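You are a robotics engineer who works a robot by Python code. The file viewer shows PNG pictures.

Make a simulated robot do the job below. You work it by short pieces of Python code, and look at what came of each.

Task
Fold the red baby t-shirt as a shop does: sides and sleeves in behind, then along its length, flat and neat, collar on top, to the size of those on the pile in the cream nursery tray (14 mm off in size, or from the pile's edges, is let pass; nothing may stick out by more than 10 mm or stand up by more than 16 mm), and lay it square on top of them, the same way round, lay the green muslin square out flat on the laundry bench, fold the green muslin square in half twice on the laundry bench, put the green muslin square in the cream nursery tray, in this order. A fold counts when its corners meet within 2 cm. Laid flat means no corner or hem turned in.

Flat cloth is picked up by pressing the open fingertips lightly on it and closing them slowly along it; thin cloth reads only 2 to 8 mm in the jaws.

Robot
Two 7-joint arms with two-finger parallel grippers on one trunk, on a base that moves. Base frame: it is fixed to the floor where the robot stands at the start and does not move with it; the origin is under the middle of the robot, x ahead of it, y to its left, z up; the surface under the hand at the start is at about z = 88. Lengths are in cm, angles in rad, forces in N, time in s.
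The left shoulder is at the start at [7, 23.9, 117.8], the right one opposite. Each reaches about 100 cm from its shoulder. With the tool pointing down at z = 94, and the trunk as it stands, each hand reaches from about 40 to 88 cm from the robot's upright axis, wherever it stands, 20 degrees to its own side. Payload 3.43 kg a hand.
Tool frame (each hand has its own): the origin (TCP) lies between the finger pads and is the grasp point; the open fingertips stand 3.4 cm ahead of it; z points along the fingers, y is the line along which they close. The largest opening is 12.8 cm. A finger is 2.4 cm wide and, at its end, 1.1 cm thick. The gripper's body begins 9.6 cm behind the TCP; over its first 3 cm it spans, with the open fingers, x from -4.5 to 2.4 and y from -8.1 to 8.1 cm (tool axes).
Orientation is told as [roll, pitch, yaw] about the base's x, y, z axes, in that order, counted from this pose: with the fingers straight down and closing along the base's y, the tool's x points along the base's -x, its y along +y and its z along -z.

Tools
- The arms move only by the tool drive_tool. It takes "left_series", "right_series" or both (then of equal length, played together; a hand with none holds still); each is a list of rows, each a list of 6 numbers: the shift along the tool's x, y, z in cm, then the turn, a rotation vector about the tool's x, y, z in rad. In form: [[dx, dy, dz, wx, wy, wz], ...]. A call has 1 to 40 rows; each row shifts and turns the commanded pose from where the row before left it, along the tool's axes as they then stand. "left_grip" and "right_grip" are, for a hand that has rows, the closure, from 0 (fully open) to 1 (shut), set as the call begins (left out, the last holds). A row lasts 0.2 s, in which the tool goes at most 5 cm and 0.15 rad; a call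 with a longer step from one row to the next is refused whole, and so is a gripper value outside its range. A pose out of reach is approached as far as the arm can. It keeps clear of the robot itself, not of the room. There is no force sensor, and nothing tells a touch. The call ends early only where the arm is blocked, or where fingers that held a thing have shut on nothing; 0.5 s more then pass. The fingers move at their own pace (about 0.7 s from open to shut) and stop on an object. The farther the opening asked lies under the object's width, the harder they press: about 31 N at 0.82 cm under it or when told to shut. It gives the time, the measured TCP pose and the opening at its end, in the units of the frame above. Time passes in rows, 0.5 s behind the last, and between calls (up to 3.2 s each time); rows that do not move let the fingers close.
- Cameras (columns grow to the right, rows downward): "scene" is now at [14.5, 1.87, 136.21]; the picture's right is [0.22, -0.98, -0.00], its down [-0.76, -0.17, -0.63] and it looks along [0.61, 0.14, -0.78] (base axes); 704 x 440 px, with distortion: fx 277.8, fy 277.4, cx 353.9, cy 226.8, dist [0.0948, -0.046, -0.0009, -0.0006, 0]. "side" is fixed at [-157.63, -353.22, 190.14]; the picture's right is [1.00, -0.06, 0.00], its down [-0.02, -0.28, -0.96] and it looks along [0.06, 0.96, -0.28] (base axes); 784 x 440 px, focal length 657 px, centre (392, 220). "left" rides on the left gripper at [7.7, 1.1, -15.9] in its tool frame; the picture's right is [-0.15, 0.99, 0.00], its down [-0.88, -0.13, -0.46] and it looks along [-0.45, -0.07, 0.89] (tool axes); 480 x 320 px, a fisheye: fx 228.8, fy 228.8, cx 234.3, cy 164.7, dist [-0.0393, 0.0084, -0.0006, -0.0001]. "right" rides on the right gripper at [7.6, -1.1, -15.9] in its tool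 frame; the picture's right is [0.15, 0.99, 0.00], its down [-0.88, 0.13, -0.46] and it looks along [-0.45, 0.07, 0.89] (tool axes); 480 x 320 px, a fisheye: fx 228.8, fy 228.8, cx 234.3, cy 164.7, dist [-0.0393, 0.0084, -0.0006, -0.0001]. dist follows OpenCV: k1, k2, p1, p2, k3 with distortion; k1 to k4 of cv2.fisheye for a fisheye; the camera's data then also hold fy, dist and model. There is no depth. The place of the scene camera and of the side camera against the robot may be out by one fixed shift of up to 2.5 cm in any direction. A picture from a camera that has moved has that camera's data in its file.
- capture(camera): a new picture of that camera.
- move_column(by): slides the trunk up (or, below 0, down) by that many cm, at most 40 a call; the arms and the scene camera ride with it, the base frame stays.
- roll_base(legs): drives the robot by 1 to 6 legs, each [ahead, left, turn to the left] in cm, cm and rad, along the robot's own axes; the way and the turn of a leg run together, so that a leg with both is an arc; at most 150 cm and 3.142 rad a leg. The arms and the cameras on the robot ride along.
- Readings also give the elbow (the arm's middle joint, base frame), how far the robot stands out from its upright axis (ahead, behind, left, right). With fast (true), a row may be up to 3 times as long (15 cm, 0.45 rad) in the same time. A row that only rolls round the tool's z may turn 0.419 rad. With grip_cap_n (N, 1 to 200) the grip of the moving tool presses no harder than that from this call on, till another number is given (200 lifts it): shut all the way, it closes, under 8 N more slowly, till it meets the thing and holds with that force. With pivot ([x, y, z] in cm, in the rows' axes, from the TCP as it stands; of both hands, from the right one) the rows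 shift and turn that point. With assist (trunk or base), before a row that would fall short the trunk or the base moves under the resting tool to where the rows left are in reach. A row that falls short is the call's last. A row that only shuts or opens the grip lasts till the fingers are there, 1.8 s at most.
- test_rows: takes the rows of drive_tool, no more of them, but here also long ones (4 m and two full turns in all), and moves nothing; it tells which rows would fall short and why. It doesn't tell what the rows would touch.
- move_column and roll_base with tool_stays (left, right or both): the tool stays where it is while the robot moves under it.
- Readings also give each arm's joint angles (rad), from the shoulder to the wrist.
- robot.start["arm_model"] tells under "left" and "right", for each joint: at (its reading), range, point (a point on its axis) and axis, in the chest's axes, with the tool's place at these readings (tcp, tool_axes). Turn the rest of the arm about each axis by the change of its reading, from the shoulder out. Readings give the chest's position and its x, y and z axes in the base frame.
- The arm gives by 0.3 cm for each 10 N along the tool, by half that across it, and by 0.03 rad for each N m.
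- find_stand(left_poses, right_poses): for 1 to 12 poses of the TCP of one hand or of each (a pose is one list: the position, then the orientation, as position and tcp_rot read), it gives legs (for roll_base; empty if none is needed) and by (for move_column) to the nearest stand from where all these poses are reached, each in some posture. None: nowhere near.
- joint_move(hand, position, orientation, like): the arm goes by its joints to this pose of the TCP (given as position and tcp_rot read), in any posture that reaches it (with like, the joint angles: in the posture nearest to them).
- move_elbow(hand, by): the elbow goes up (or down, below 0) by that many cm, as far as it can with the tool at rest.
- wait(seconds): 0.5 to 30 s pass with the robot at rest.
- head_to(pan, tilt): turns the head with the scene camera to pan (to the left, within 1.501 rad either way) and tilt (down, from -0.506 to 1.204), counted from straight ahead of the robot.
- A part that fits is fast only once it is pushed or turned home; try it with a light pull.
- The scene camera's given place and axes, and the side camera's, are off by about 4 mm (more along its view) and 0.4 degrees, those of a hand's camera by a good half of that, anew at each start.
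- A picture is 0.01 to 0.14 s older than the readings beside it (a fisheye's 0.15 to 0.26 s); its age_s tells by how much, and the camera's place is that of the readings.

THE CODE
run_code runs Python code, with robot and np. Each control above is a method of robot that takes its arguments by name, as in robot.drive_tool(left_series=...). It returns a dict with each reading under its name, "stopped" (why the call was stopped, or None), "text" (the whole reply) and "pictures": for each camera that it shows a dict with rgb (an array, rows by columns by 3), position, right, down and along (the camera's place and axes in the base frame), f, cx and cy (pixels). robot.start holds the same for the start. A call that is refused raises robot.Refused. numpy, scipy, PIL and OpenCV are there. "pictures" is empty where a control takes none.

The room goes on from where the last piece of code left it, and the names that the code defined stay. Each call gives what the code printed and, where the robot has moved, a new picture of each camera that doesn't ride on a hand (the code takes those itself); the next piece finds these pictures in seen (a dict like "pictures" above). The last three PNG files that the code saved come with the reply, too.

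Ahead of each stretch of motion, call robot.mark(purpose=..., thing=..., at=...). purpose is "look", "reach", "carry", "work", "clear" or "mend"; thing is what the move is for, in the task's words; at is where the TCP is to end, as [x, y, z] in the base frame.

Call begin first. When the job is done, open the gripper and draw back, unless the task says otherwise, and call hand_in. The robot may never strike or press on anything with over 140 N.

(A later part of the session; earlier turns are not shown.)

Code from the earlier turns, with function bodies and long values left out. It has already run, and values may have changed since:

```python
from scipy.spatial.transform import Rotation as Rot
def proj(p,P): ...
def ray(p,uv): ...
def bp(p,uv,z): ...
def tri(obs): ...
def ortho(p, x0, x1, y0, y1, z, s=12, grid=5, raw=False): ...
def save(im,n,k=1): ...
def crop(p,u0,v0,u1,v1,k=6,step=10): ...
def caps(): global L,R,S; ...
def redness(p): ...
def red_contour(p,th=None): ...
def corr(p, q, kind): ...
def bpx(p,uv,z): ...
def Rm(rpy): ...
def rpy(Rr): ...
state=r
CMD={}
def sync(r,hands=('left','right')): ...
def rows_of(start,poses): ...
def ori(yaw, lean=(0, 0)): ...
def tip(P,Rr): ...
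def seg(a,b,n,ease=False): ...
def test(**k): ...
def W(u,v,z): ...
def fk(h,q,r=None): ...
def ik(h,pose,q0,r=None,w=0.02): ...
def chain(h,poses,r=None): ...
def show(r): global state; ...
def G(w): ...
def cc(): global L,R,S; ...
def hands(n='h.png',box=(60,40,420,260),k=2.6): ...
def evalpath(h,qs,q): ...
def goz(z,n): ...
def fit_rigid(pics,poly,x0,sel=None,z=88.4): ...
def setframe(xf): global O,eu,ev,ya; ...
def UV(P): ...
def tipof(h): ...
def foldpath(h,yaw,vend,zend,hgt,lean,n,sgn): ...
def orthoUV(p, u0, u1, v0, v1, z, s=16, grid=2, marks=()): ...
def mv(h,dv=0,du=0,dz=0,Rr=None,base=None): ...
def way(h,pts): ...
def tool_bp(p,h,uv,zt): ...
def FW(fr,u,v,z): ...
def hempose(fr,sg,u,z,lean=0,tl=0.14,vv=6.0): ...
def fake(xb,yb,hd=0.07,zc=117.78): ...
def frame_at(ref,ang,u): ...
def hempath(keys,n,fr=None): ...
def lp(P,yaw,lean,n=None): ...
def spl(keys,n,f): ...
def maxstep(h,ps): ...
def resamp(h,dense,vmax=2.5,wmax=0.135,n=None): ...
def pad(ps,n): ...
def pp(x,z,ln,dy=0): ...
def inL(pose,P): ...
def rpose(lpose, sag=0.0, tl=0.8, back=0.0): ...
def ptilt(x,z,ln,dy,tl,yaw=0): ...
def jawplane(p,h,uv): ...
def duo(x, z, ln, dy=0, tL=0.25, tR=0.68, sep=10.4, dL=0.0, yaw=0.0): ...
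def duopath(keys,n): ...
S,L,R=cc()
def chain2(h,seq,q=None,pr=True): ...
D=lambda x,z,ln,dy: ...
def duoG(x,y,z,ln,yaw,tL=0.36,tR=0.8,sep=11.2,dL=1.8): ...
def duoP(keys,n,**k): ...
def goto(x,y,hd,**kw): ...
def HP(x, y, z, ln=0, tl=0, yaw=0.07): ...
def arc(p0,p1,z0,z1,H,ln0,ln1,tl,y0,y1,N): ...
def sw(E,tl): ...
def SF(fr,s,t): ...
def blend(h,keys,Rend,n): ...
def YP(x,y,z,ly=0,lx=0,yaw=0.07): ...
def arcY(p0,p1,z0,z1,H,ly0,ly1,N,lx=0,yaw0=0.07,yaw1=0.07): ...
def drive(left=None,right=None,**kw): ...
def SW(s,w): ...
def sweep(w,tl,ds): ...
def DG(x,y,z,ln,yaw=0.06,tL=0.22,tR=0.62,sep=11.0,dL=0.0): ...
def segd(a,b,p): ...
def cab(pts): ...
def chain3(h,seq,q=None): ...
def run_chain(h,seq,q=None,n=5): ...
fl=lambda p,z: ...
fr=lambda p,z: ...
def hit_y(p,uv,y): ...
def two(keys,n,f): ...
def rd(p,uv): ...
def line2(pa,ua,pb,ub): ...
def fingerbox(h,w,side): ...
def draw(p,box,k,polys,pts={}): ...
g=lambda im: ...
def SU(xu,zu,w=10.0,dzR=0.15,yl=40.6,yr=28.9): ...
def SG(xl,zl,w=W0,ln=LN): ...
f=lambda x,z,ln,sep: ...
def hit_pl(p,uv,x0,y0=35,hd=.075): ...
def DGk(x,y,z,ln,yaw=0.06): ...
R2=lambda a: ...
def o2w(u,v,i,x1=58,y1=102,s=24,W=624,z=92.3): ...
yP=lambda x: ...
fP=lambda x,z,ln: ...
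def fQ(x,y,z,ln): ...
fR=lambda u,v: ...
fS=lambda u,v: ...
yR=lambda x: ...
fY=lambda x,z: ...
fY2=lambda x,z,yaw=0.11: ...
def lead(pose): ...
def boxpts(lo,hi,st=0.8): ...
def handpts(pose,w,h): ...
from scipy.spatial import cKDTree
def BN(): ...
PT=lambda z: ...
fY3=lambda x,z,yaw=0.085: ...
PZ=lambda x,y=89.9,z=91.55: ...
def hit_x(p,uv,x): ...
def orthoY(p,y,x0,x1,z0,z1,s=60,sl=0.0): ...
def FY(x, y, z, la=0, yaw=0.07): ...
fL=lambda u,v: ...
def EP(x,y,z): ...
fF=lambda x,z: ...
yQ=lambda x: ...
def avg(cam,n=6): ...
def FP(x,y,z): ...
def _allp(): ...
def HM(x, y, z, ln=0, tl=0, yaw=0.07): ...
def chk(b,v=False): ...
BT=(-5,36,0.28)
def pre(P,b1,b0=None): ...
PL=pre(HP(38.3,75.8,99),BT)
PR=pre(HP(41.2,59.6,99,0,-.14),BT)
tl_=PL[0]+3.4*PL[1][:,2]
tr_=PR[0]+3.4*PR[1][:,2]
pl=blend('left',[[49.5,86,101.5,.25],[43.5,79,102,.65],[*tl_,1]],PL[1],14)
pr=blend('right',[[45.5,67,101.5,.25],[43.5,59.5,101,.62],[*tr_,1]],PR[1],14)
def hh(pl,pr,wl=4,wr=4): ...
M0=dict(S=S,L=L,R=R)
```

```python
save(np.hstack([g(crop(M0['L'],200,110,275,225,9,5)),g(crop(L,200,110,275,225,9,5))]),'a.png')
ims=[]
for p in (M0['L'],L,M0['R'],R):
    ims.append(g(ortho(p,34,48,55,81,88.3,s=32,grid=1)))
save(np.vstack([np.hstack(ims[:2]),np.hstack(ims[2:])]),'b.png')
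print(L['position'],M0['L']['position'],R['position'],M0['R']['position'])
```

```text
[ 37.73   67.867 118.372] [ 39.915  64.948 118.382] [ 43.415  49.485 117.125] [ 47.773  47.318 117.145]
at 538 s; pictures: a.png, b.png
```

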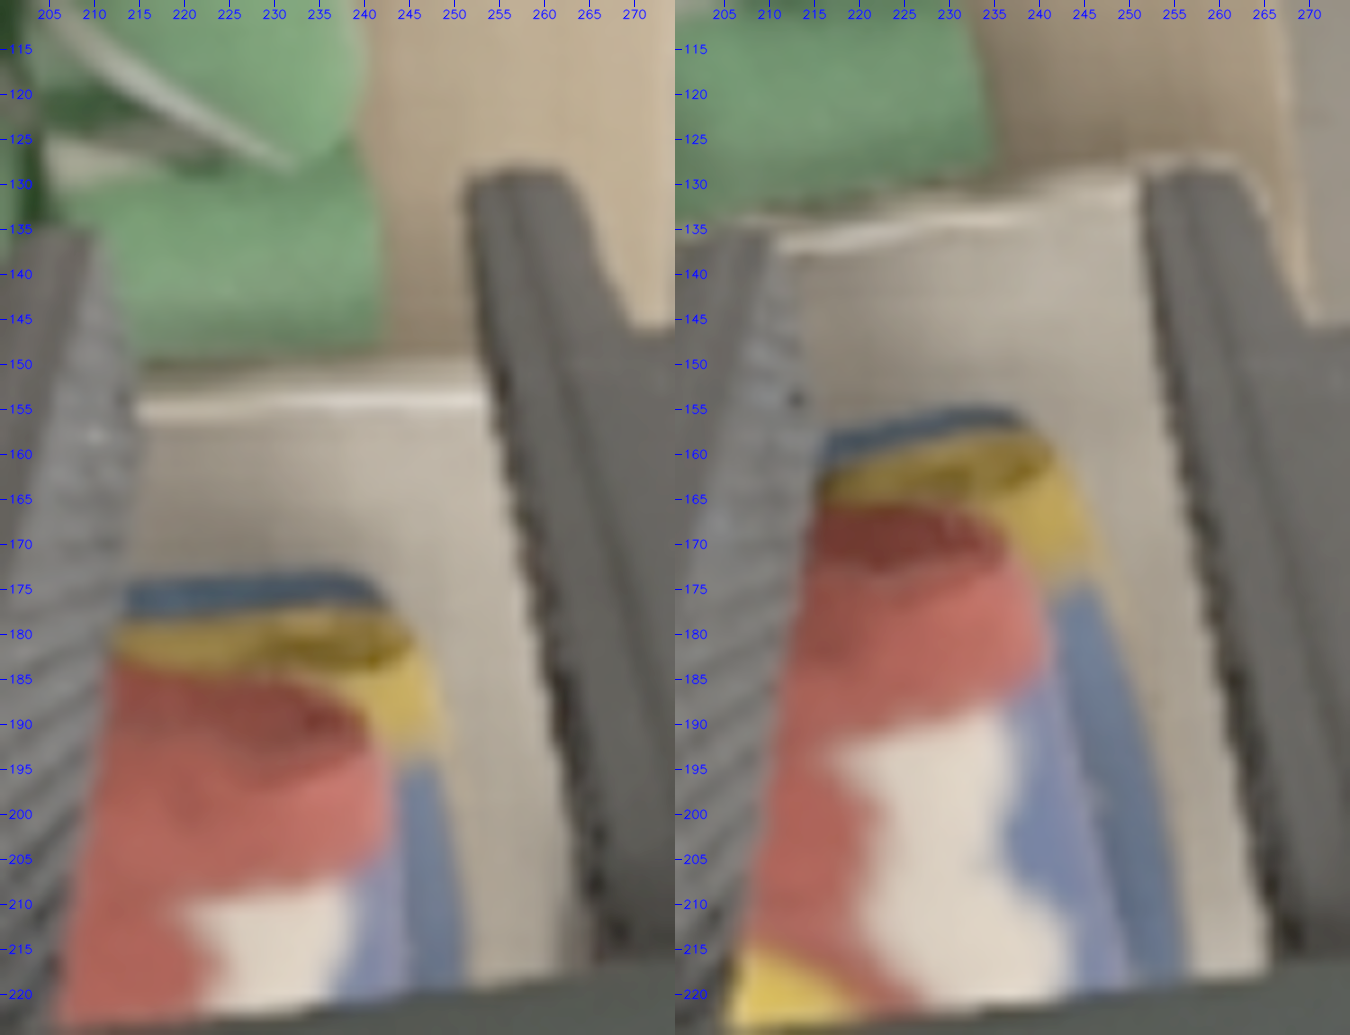

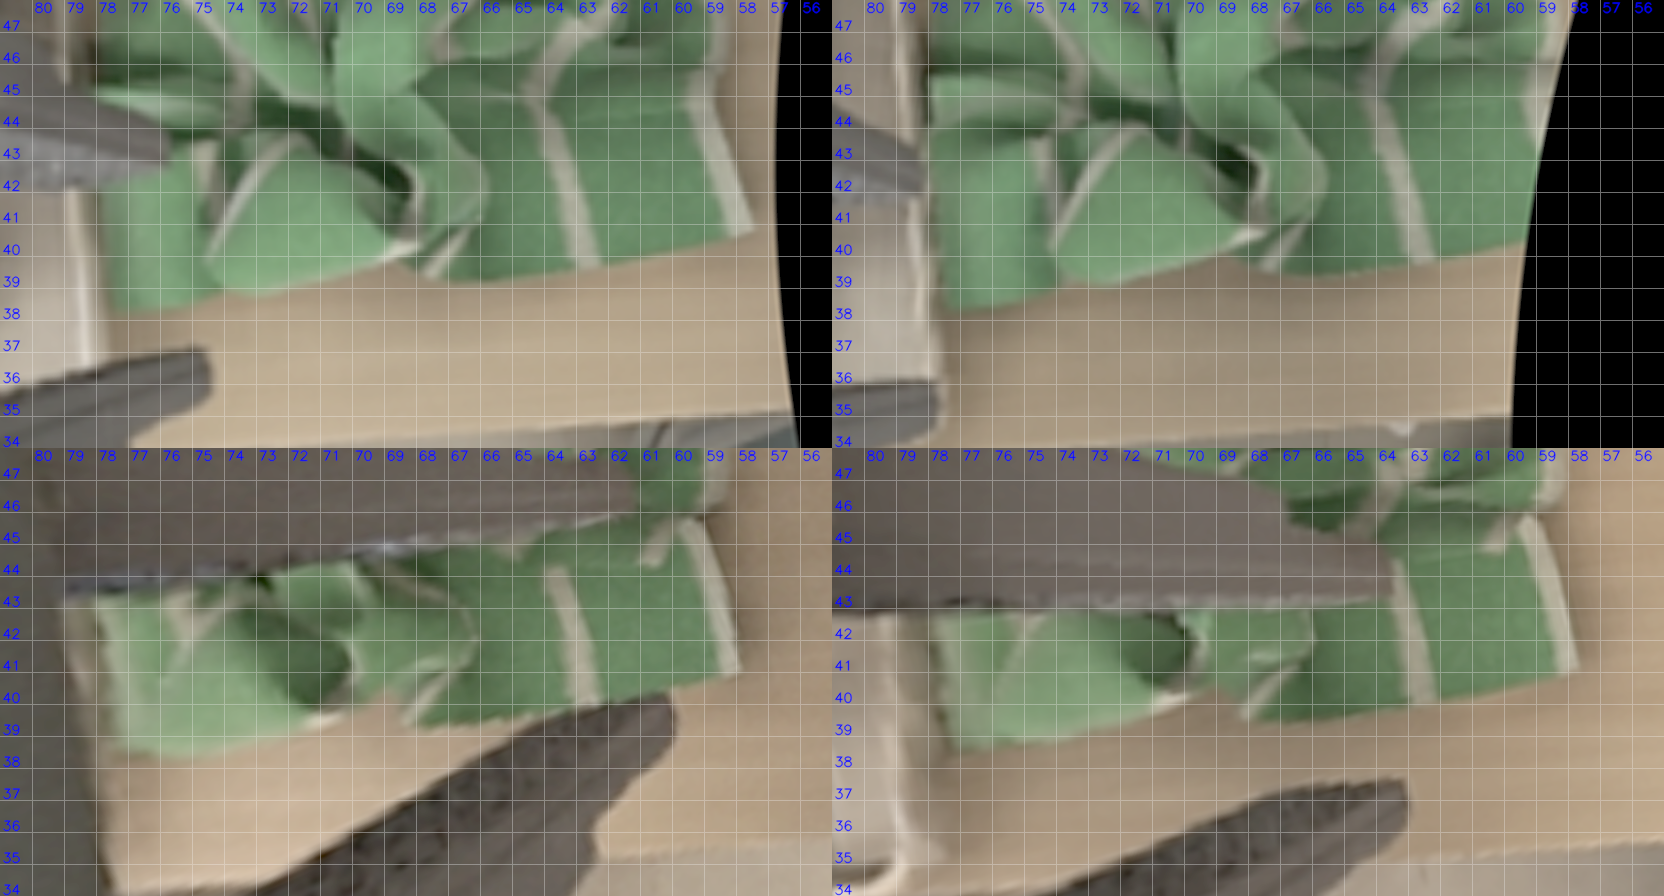

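```python
def UV(p): 
    p=np.array(p).ravel();d=p[:2]-[45,89.05];return np.round([d@[np.cos(.11),np.sin(.11)],d@[-np.sin(.11),np.cos(.11)],p[2]],2)
for p,red,yel in ((L,[(238.5,175),(242.5,186),(246.5,202),(250,217)],[(242,161),(247.5,175),(252,190),(255,205),(256.8,217)]),(M0['L'],[(242,195),(243.8,205),(245.5,219)],[(246,181),(249,195),(251,210),(251.5,218)])):
    print('red',[UV(bp(p,u,93.5)).tolist() for u in red]);print('yel',[UV(bp(p,u,91.3)).tolist() for u in yel])
def px(p,x,y,z=88.3): return tuple(proj(p,np.array([x,y,z])))
print('NR',tri([(M0['L'],px(M0['L'],40.8,57.5)),(M0['R'],px(M0['R'],40.9,57.9)),(R,px(R,41.1,57.7))]))
print('NL',tri([(M0['L'],px(M0['L'],38.3,77.45)),(L,px(L,38.3,77.3)),(R,px(R,38.5,77.3))]))
print('flap',tri([(M0['L'],px(M0['L'],39.7,74.5)),(L,px(L,40.1,74.2)),(R,px(R,40.3,75.8))]))
save(g(crop(L,170,70,250,140,14,5)),'a.png');save(g(crop(S,275,170,375,240,13,5)),'b.png')
```

```text
red [[-7.52, -6.35, 93.5], [-7.74, -4.67, 93.5], [-7.85, -2.04, 93.5], [-7.93, 0.68, 93.5]]
yel [[-8.16, -7.13, 91.3], [-8.54, -4.9, 91.3], [-8.79, -2.37, 91.3], [-8.85, 0.35, 91.3], [-8.82, 2.74, 91.3]]
red [[-7.64, -6.28, 93.5], [-7.8, -4.61, 93.5], [-7.95, -2.07, 93.5]]
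yel [[-8.29, -7.08, 91.3], [-8.63, -4.7, 91.3], [-8.85, -1.92, 91.3], [-8.9, -0.32, 91.3]]
NR (array([40.98, 57.64, 88.74]), [array([-1.5,  0.2]), array([ 0.5, -0.6]), array([1.1, 0.7])])
NL (array([38.36, 77.44, 88.13]), [array([-0.4, -0.5]), array([-0.3,  0.7]), array([0.7, 0. ])])
flap (array([40.06, 73.86, 90.31]), [array([-2.7, -0.1]), array([-0.9,  0.7]), array([2.9, 0. ])])
at 538 s; pictures: a.png, b.png
```

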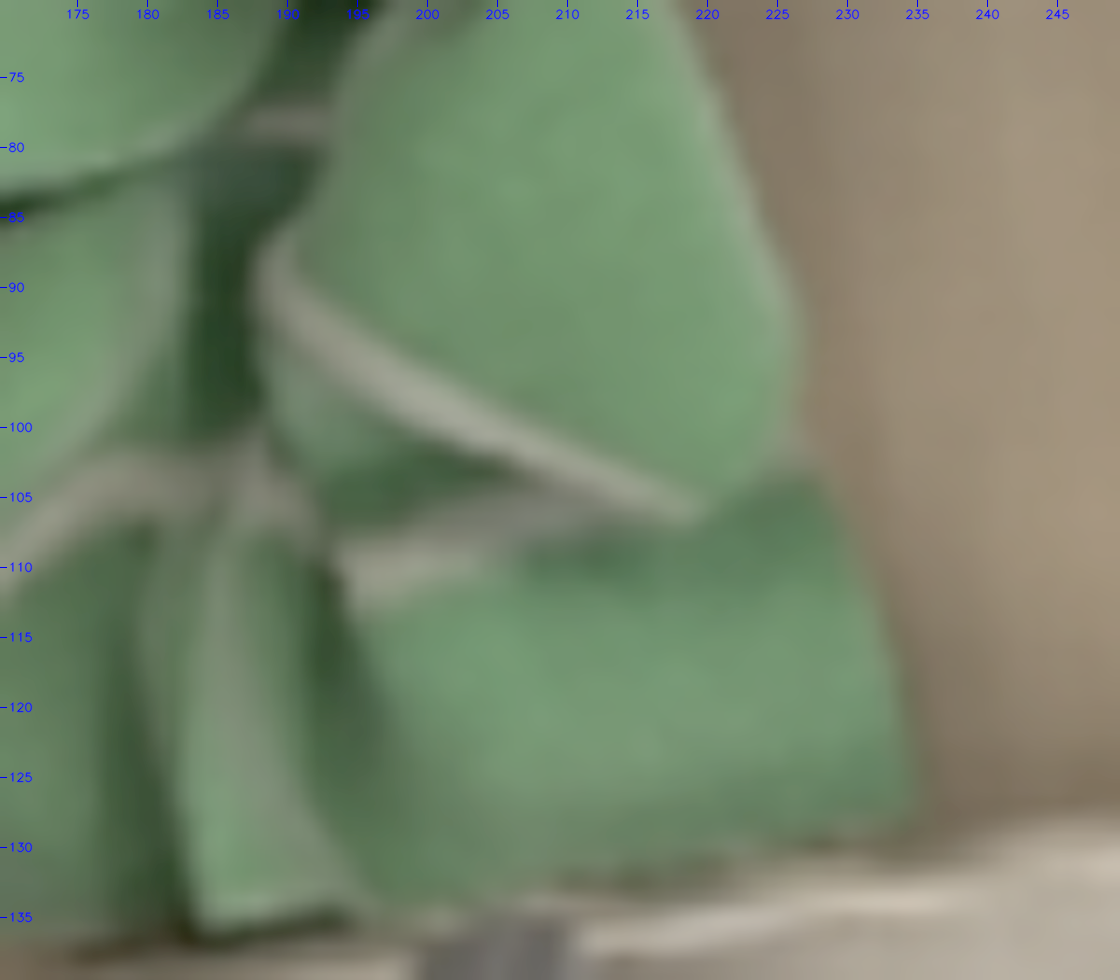

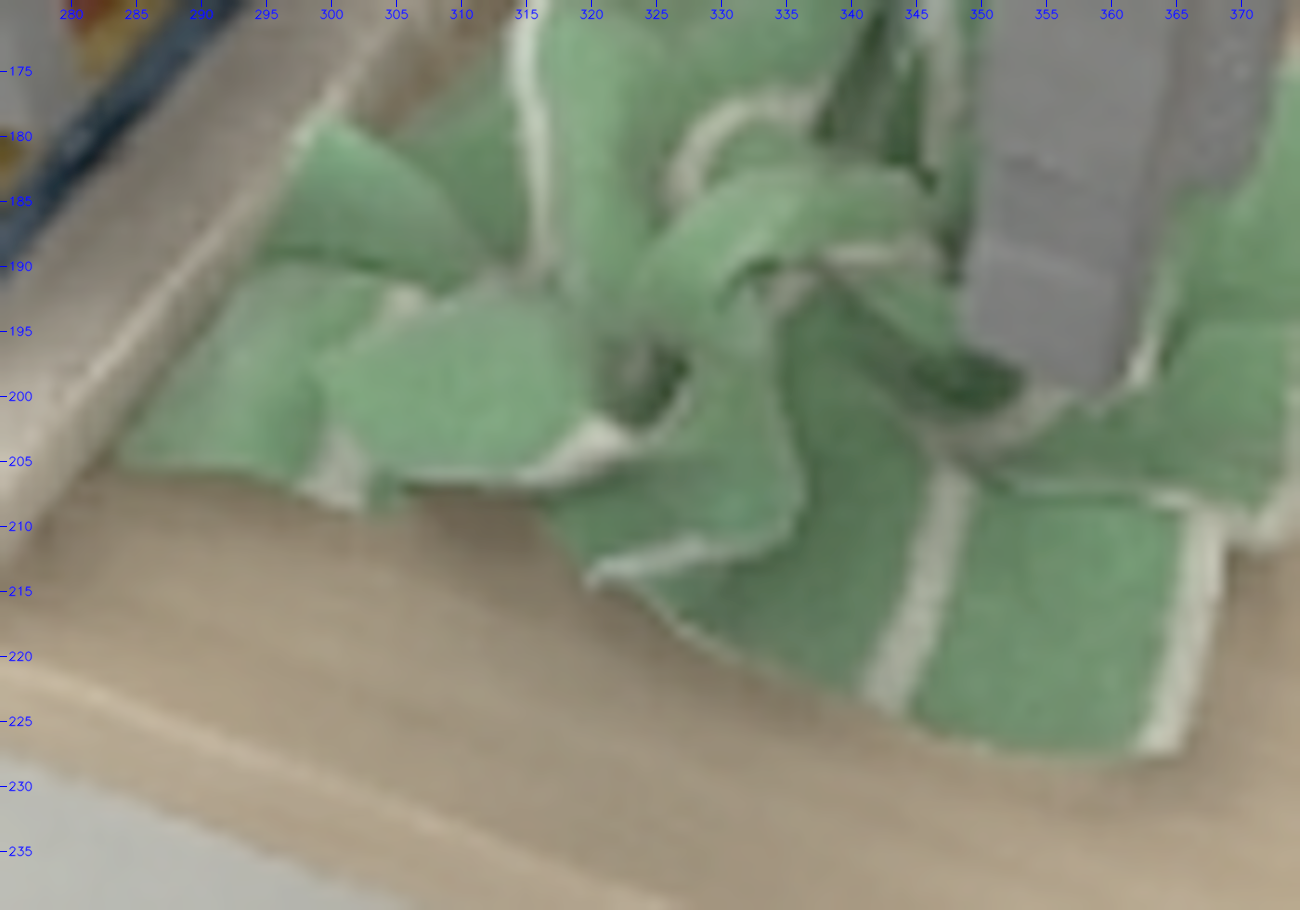

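```python
def ev(a): return np.array([np.cos(a),np.sin(a)]),np.array([-np.sin(a),np.cos(a)])
e1,n1=ev(0.09);e2,n2=ev(0.22)
gL=np.array([38.35,77.4])+2.1*e1-1.55*n1;gR=np.array([41.0,57.7])+2.05*e2+1.45*n2;print(gL,gR)
pl=way('left',[(HP(*gL,92,0,0,.09),3),(HP(*gL,89.2,0,0,.09),2),(HP(*gL,87.95,0,0,.09),3)])
pr=way('right',[(HP(*gR,92,0,-.08,.22),3),(HP(*gR,89.2,0,-.06,.22),2),(HP(*gR,88.0,0,-.06,.22),3)])
print(hh(pl,pr,3,3));t=test(left=pl,right=pr)
robot.mark(purpose='reach',thing='green muslin square',at=pl[-1][0].round(1).tolist())
drive(left=pl,right=pr,lw=3.0,rw=3.0,grip_cap_n=200)
cc();hands('h.png',(140,60,330,200),5);save(g(crop(S,265,150,405,245,9)),'a.png')
```

```text
[40.581 76.045] [42.684 59.562]
[4.2 4.  3.7 3.6 3.4 3.4 3.4 3.4]
every row is in reach
t 539.4 stop=None
 left tip [40.55 76.08 88.17] err [-0.03  0.04  0.22] rerr 0.002 w 3.03 q [ 1.84  0.84 -2.02  2.   -1.5   1.28 -0.65] elb [16.0, 97.6, 124.9]
 right tip [42.61 59.62 88.22] err [-0.09  0.07  0.22] rerr 0.004 w 2.98 q [ 1.62  0.1  -1.7   1.72  1.59 -1.39  0.1 ] elb [49.9, 25.1, 119.5]
at 539 s; pictures: scene, side, h.png, a.png
```

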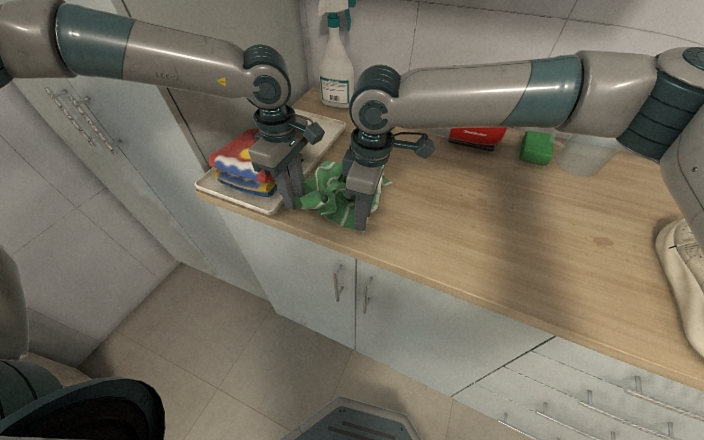

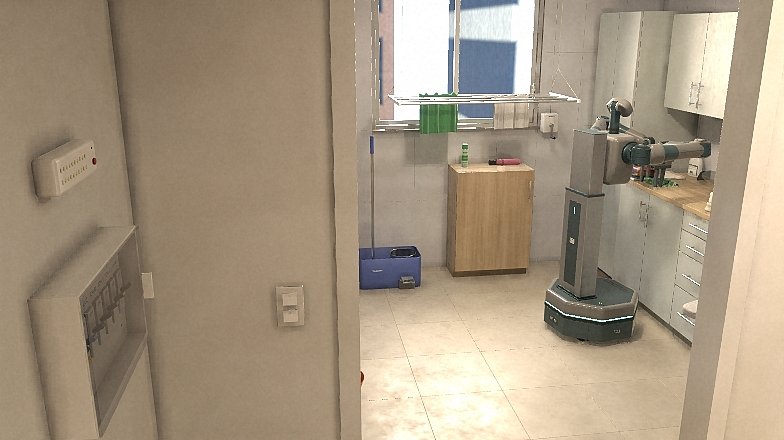

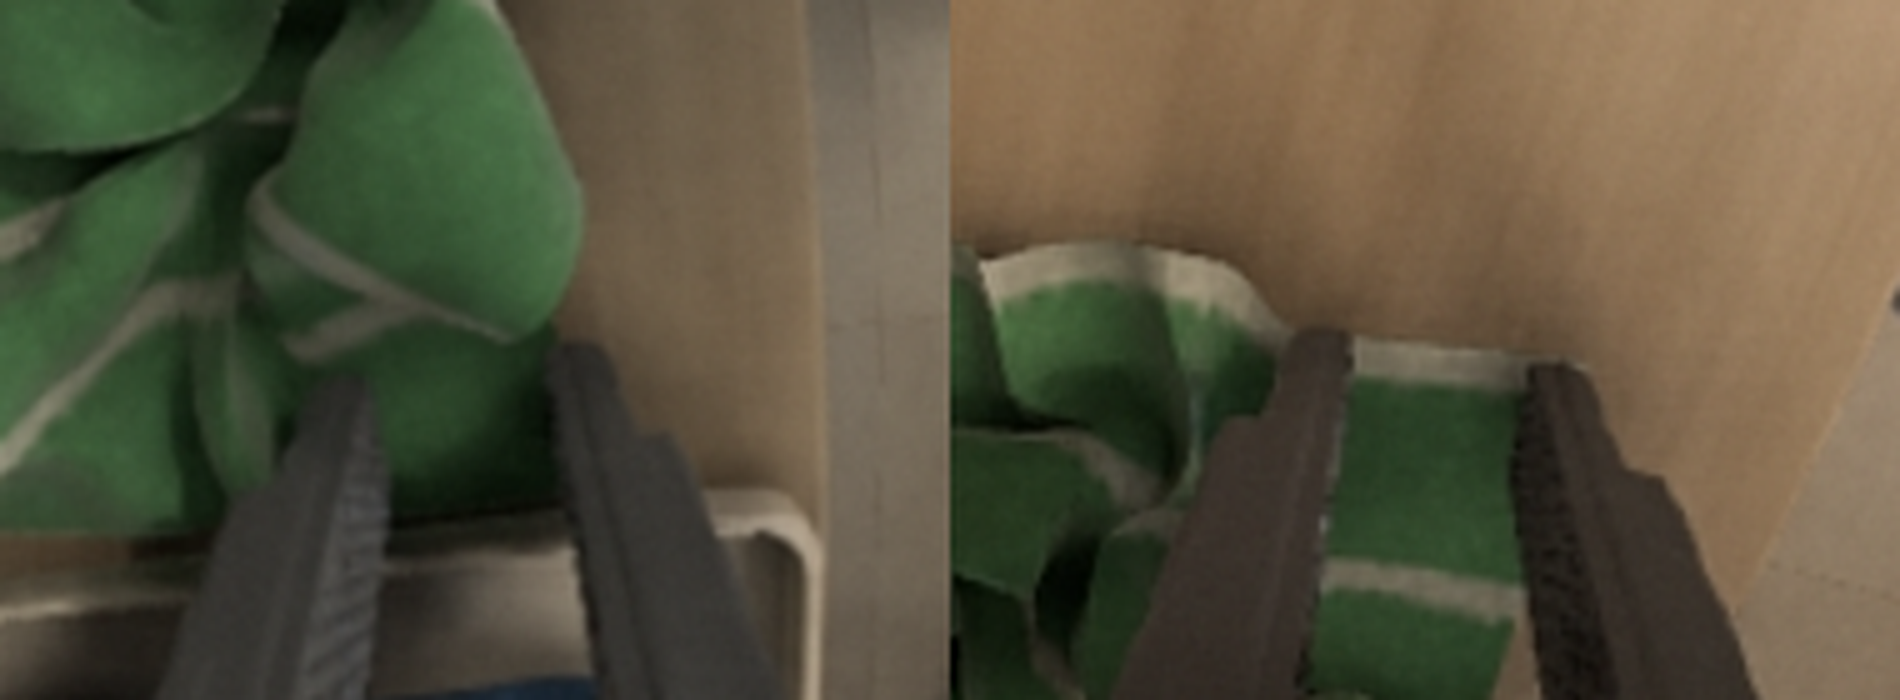

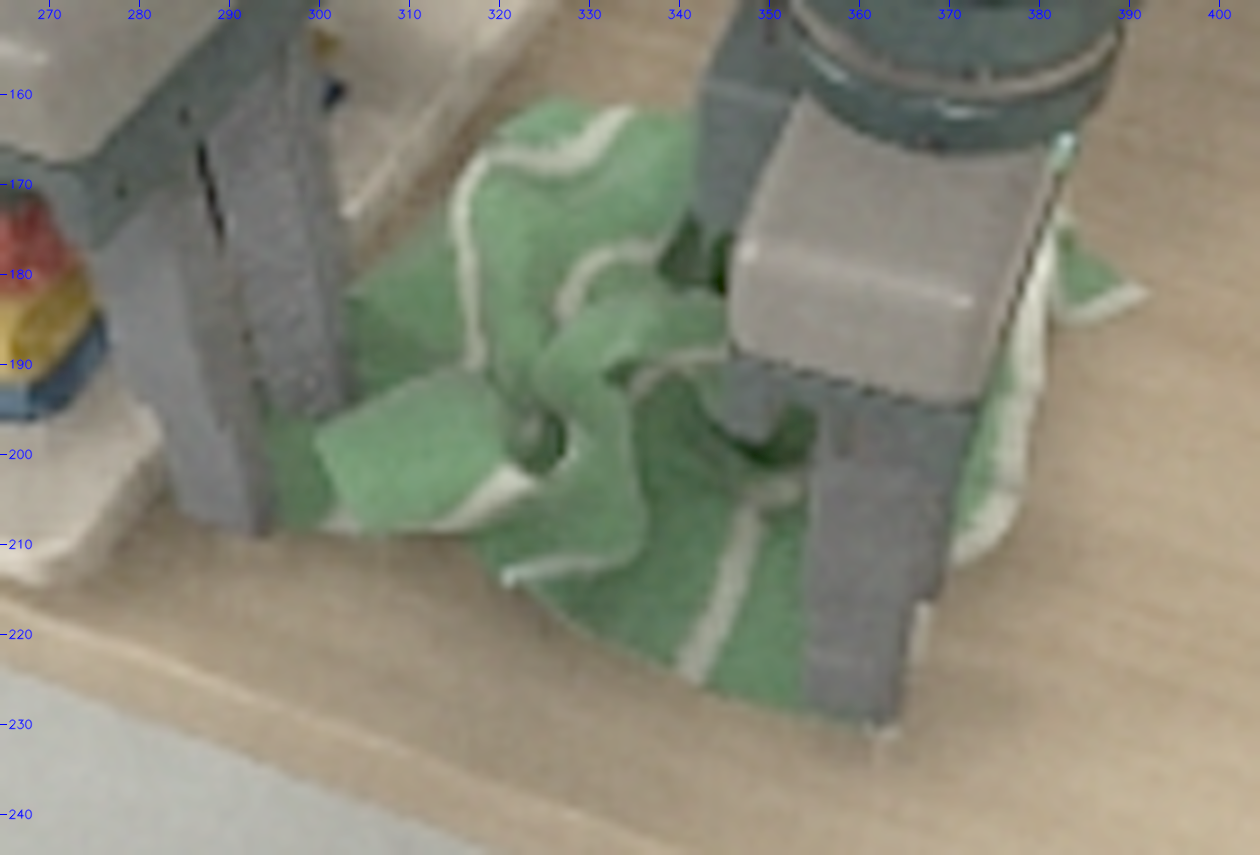

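```python
robot.mark(purpose='reach',thing='green muslin square',at=CMD['left'][0].round(1).tolist())
drive(left=[CMD['left']]*8,right=[CMD['right']]*8,lw=0,rw=0,grip_cap_n=7)
cc();hands('h.png',(140,60,330,200),5)
```

```text
t 543.0 stop=None
 left tip [40.57 76.11 88.18] err [-0.01  0.07  0.23] rerr 0.002 w 1.12 q [ 1.84  0.84 -2.01  2.   -1.5   1.28 -0.65] elb [16.0, 97.6, 124.9]
 right tip [42.66 59.64 88.22] err [-0.04  0.08  0.22] rerr 0.004 w 0.00 q [ 1.61  0.11 -1.69  1.72  1.58 -1.39  0.1 ] elb [49.9, 25.0, 119.4]
at 543 s; pictures: scene, side, h.png
```

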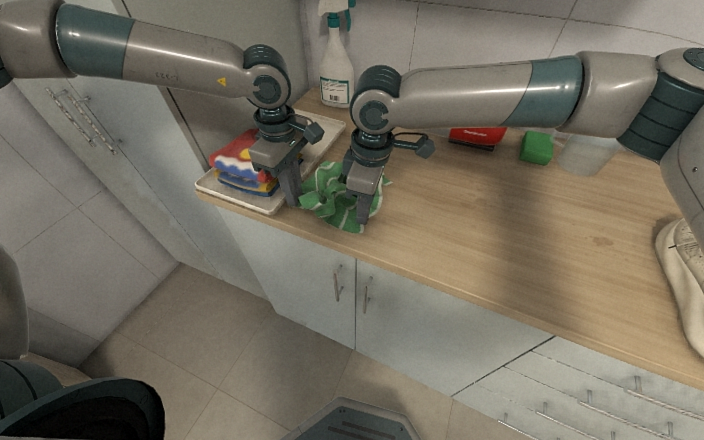

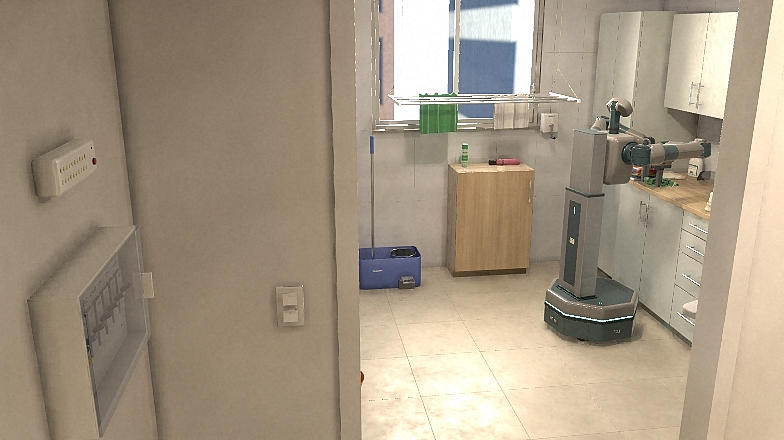

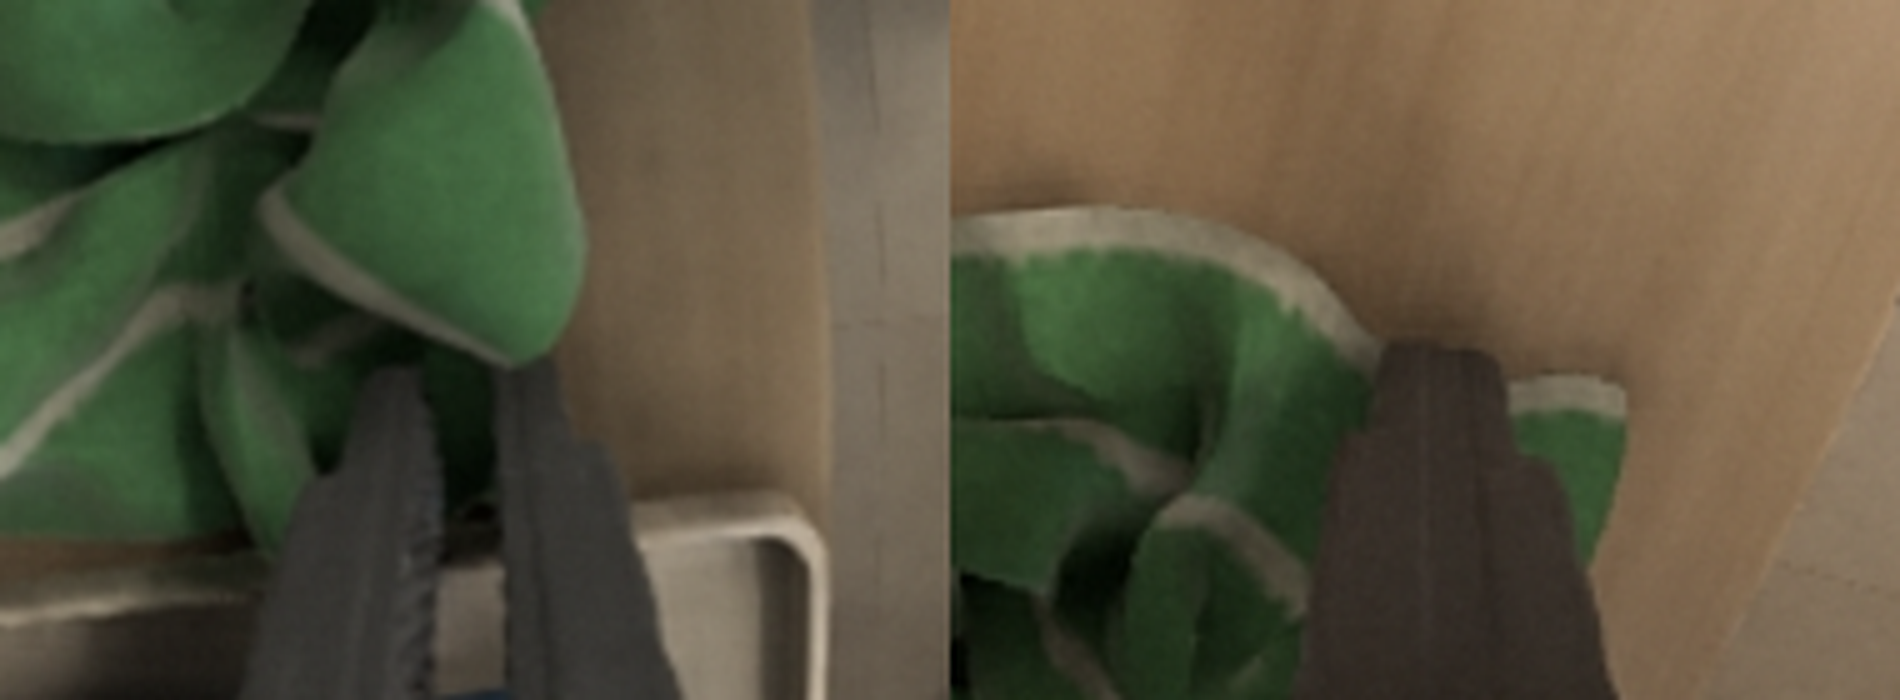

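```python
L['rgb']=avg('left');R['rgb']=avg('right');S['rgb']=avg('scene')
g2=lambda im:(255*(np.clip(im/150.,0,1))**0.55).astype(np.uint8)
save(np.hstack([g2(crop(L,185,100,275,180,10,5)),g2(crop(R,195,90,285,170,10,5))]),'h.png');save(g(crop(S,265,150,405,245,9)),'a.png')
print(bp(R,(274.5,136.5),88.3))
```

```text
[[39.79 57.76 88.3 ]]
at 543 s; pictures: h.png, a.png
```

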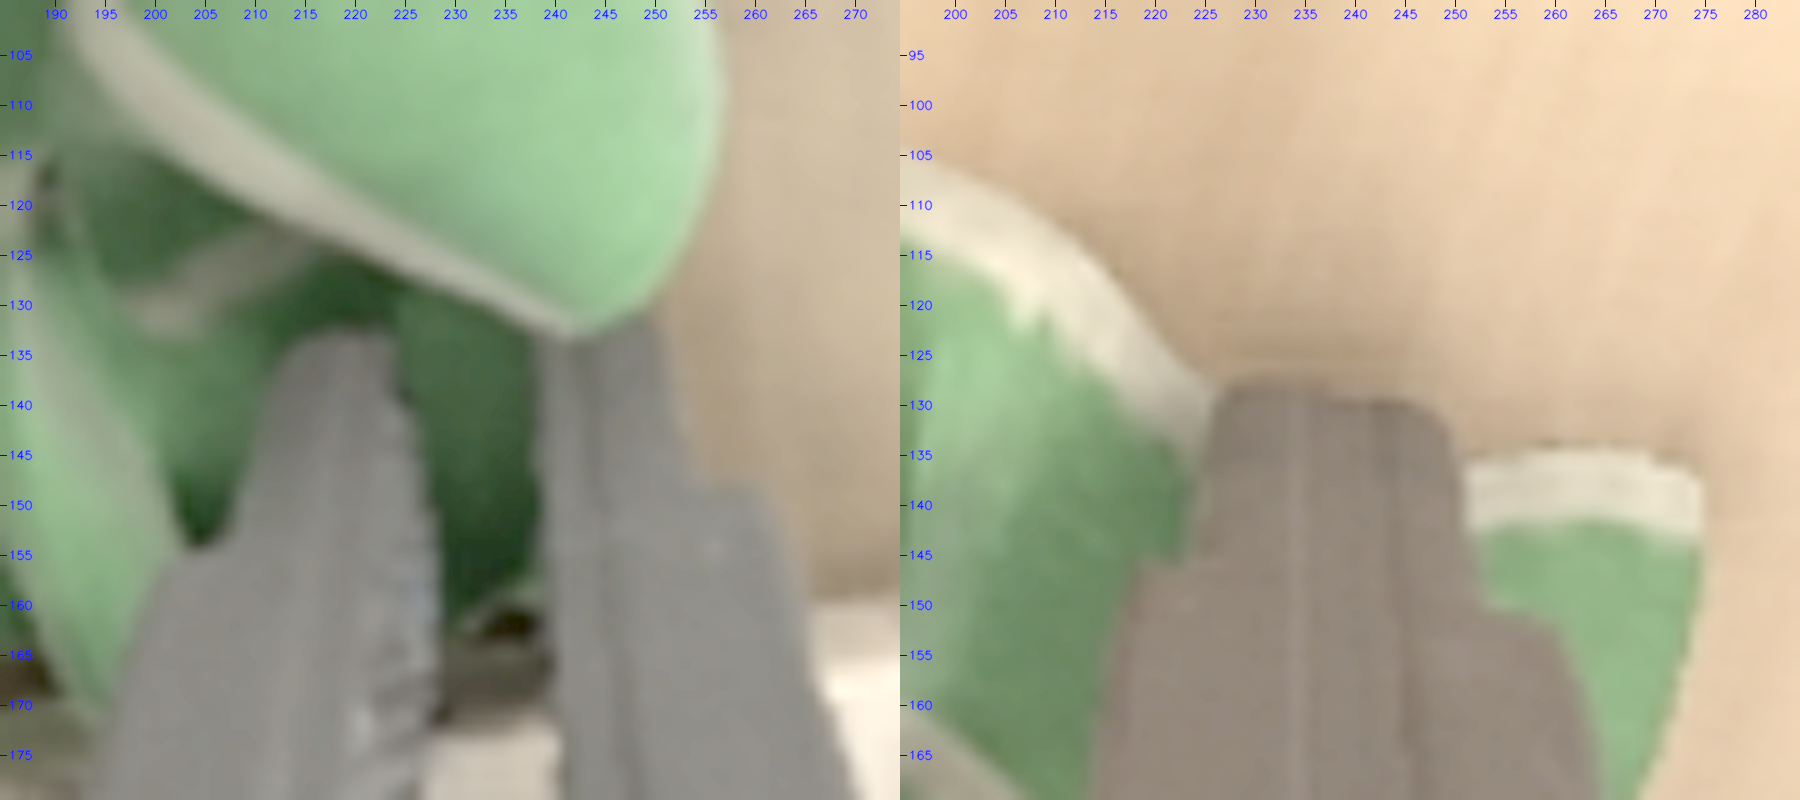

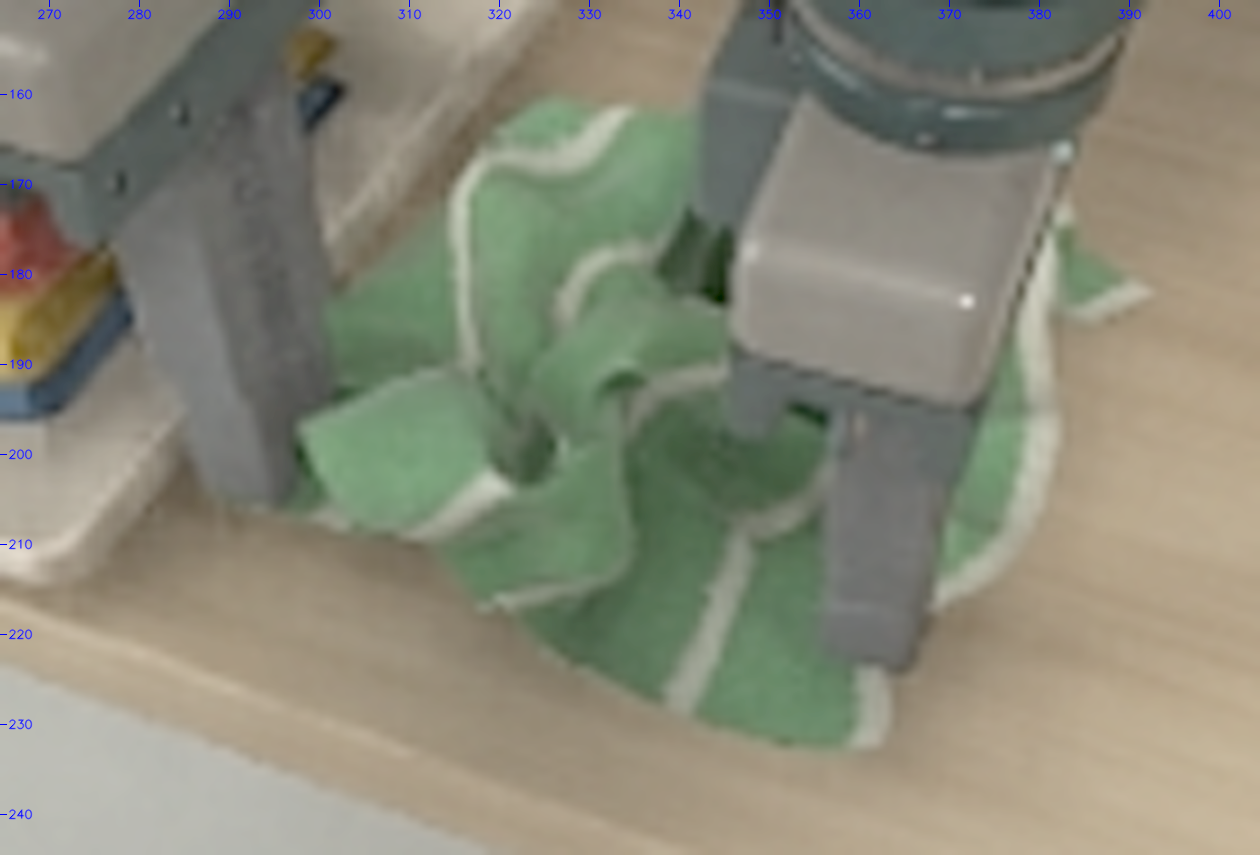

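```python
a=bp(R,(274.5,137),88.4)[0];b=bp(R,(267,168),88.4)[0];print(a,b,np.arctan2(-(b-a)[0],(b-a)[1]))
e2,n2=ev(0.22);gR=a[:2]+1.65*e2+1.7*n2
robot.mark(purpose='mend',thing='green muslin square',at=HP(*gR,88,0,-.02,.22)[0].round(1).tolist())
t0=tipof('right')
drive(right=way('right',[(HP(t0[0],t0[1],89.3,0,-.05,.22),2)]),quiet=True)
drive(right=way('right',[(HP(*gR,89.3,0,-.02,.22),3)]),rw=3.0,grip_cap_n=200)
cc();save(np.hstack([g2(crop(L,185,100,275,180,10,5)),g2(crop(R,195,90,285,170,10,5))]),'h.png');save(g(ortho(R,35,48,54,66,88.3,s=60,grid=1)),'a.png')
```

```text
[39.8  57.77 88.4 ] [39.05 60.98 88.4 ] 0.22952735424329085
t 545.0 stop=None
 left tip [40.58 76.11 88.18] err [-0.    0.07  0.23] rerr 0.002 w 1.12 q [ 1.84  0.84 -2.01  2.   -1.5   1.28 -0.65] elb [16.0, 97.6, 124.9]
 right tip [41.03 59.87 89.26] err [-0.02  0.08 -0.04] rerr 0.003 w 3.00 q [ 1.64  0.07 -1.69  1.73  1.61 -1.43  0.14] elb [49.4, 26.6, 120.4]
at 545 s; pictures: scene, side, h.png, a.png
```

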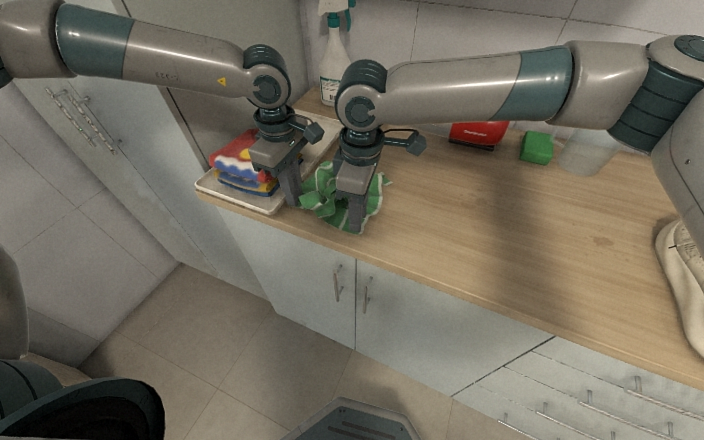

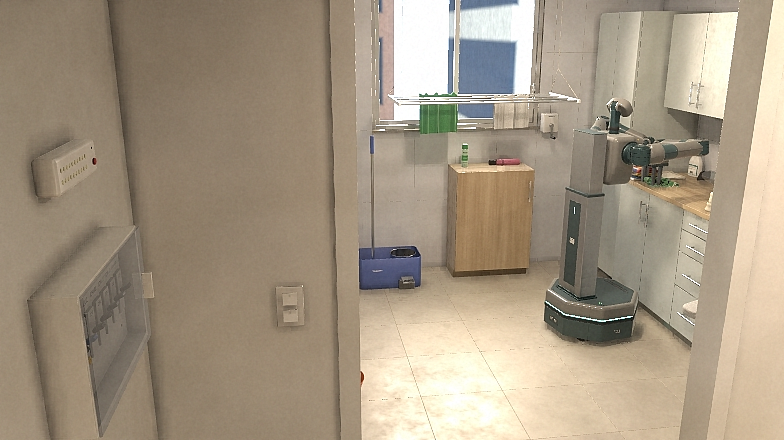

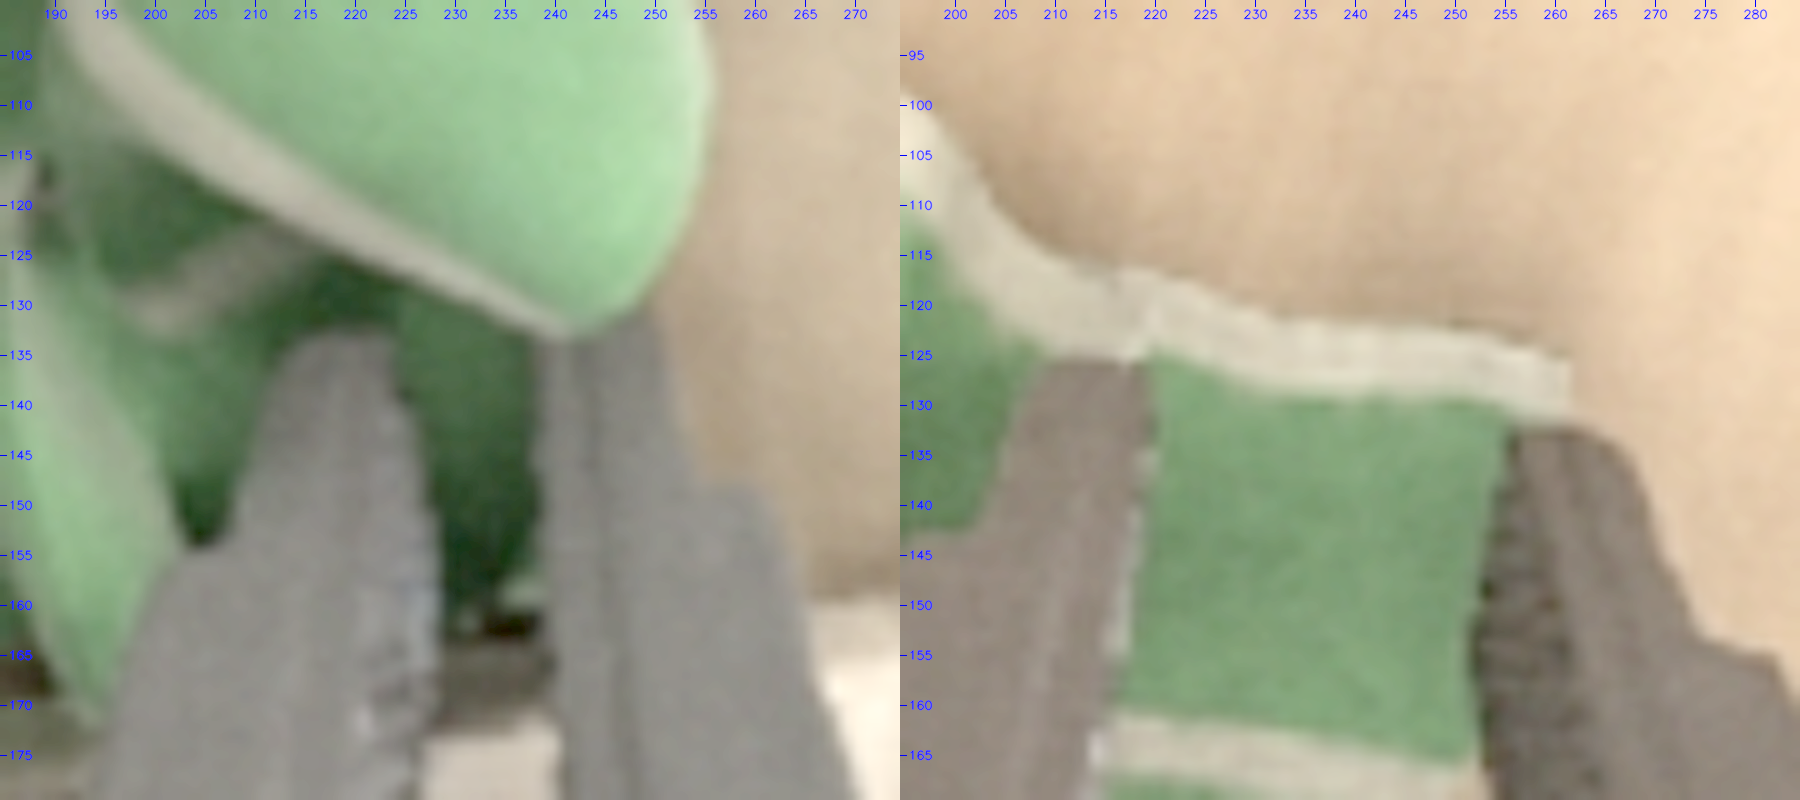

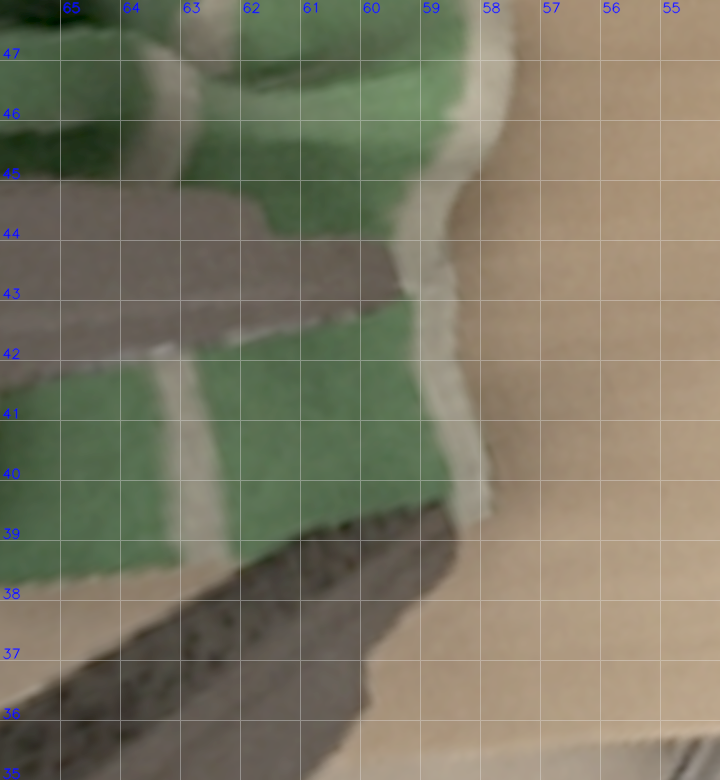

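```python
for h in ('left','right'): print(h,Rm(state[h+'_tcp_rot'])[:,1].round(4))
e2,n2=ev(0.19);gR=np.array([39.3,57.8])+1.75*e2+1.6*n2;print(gR)
robot.mark(purpose='mend',thing='green muslin square',at=HP(*gR,87.9,0.012,-.01,.19)[0].round(1).tolist())
drive(right=way('right',[(HP(*gR,88.7,0.012,-.01,.19),1),(HP(*gR,87.88,0.012,-.01,.19),3)]))
print(Rm(state['right_tcp_rot'])[:,1].round(4))
cc();h1=g2(crop(R,195,90,285,170,10,5))
drive(left=[CMD['left']]*7,right=[CMD['right']]*7,lw=0,rw=0,grip_cap_n=10)
cc();save(np.hstack([g2(crop(L,185,100,275,180,10,5)),g2(crop(R,195,90,285,170,10,5))]),'h.png');save(h1,'a.png')
```

```text
left [-0.996 -0.09   0.   ]
right [-0.976 -0.219 -0.003]
[40.716 59.702]
t 546.1 stop=None
 left tip [40.58 76.11 88.18] err [-0.01  0.07  0.23] rerr 0.003 w 1.11 q [ 1.84  0.84 -2.01  2.   -1.5   1.28 -0.65] elb [16.0, 97.6, 124.9]
 right tip [40.62 59.79 88.15] err [-0.11  0.08  0.27] rerr 0.006 w 3.00 q [ 1.62  0.06 -1.7   1.74  1.58 -1.42  0.2 ] elb [49.4, 27.0, 119.8]
[-0.982 -0.191 -0.017]
t 552.5 stop=None
 left tip [40.59 76.1  88.18] err [0.01 0.05 0.23] rerr 0.000 w 1.03 q [ 1.84  0.84 -2.01  2.   -1.5   1.28 -0.65] elb [16.1, 97.6, 124.9]
 right tip [40.7  59.85 88.17] err [-0.03  0.15  0.29] rerr 0.004 w 0.00 q [ 1.62  0.06 -1.7   1.74  1.58 -1.43  0.19] elb [49.3, 27.1, 119.8]
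at 553 s; pictures: scene, side, h.png, a.png
```

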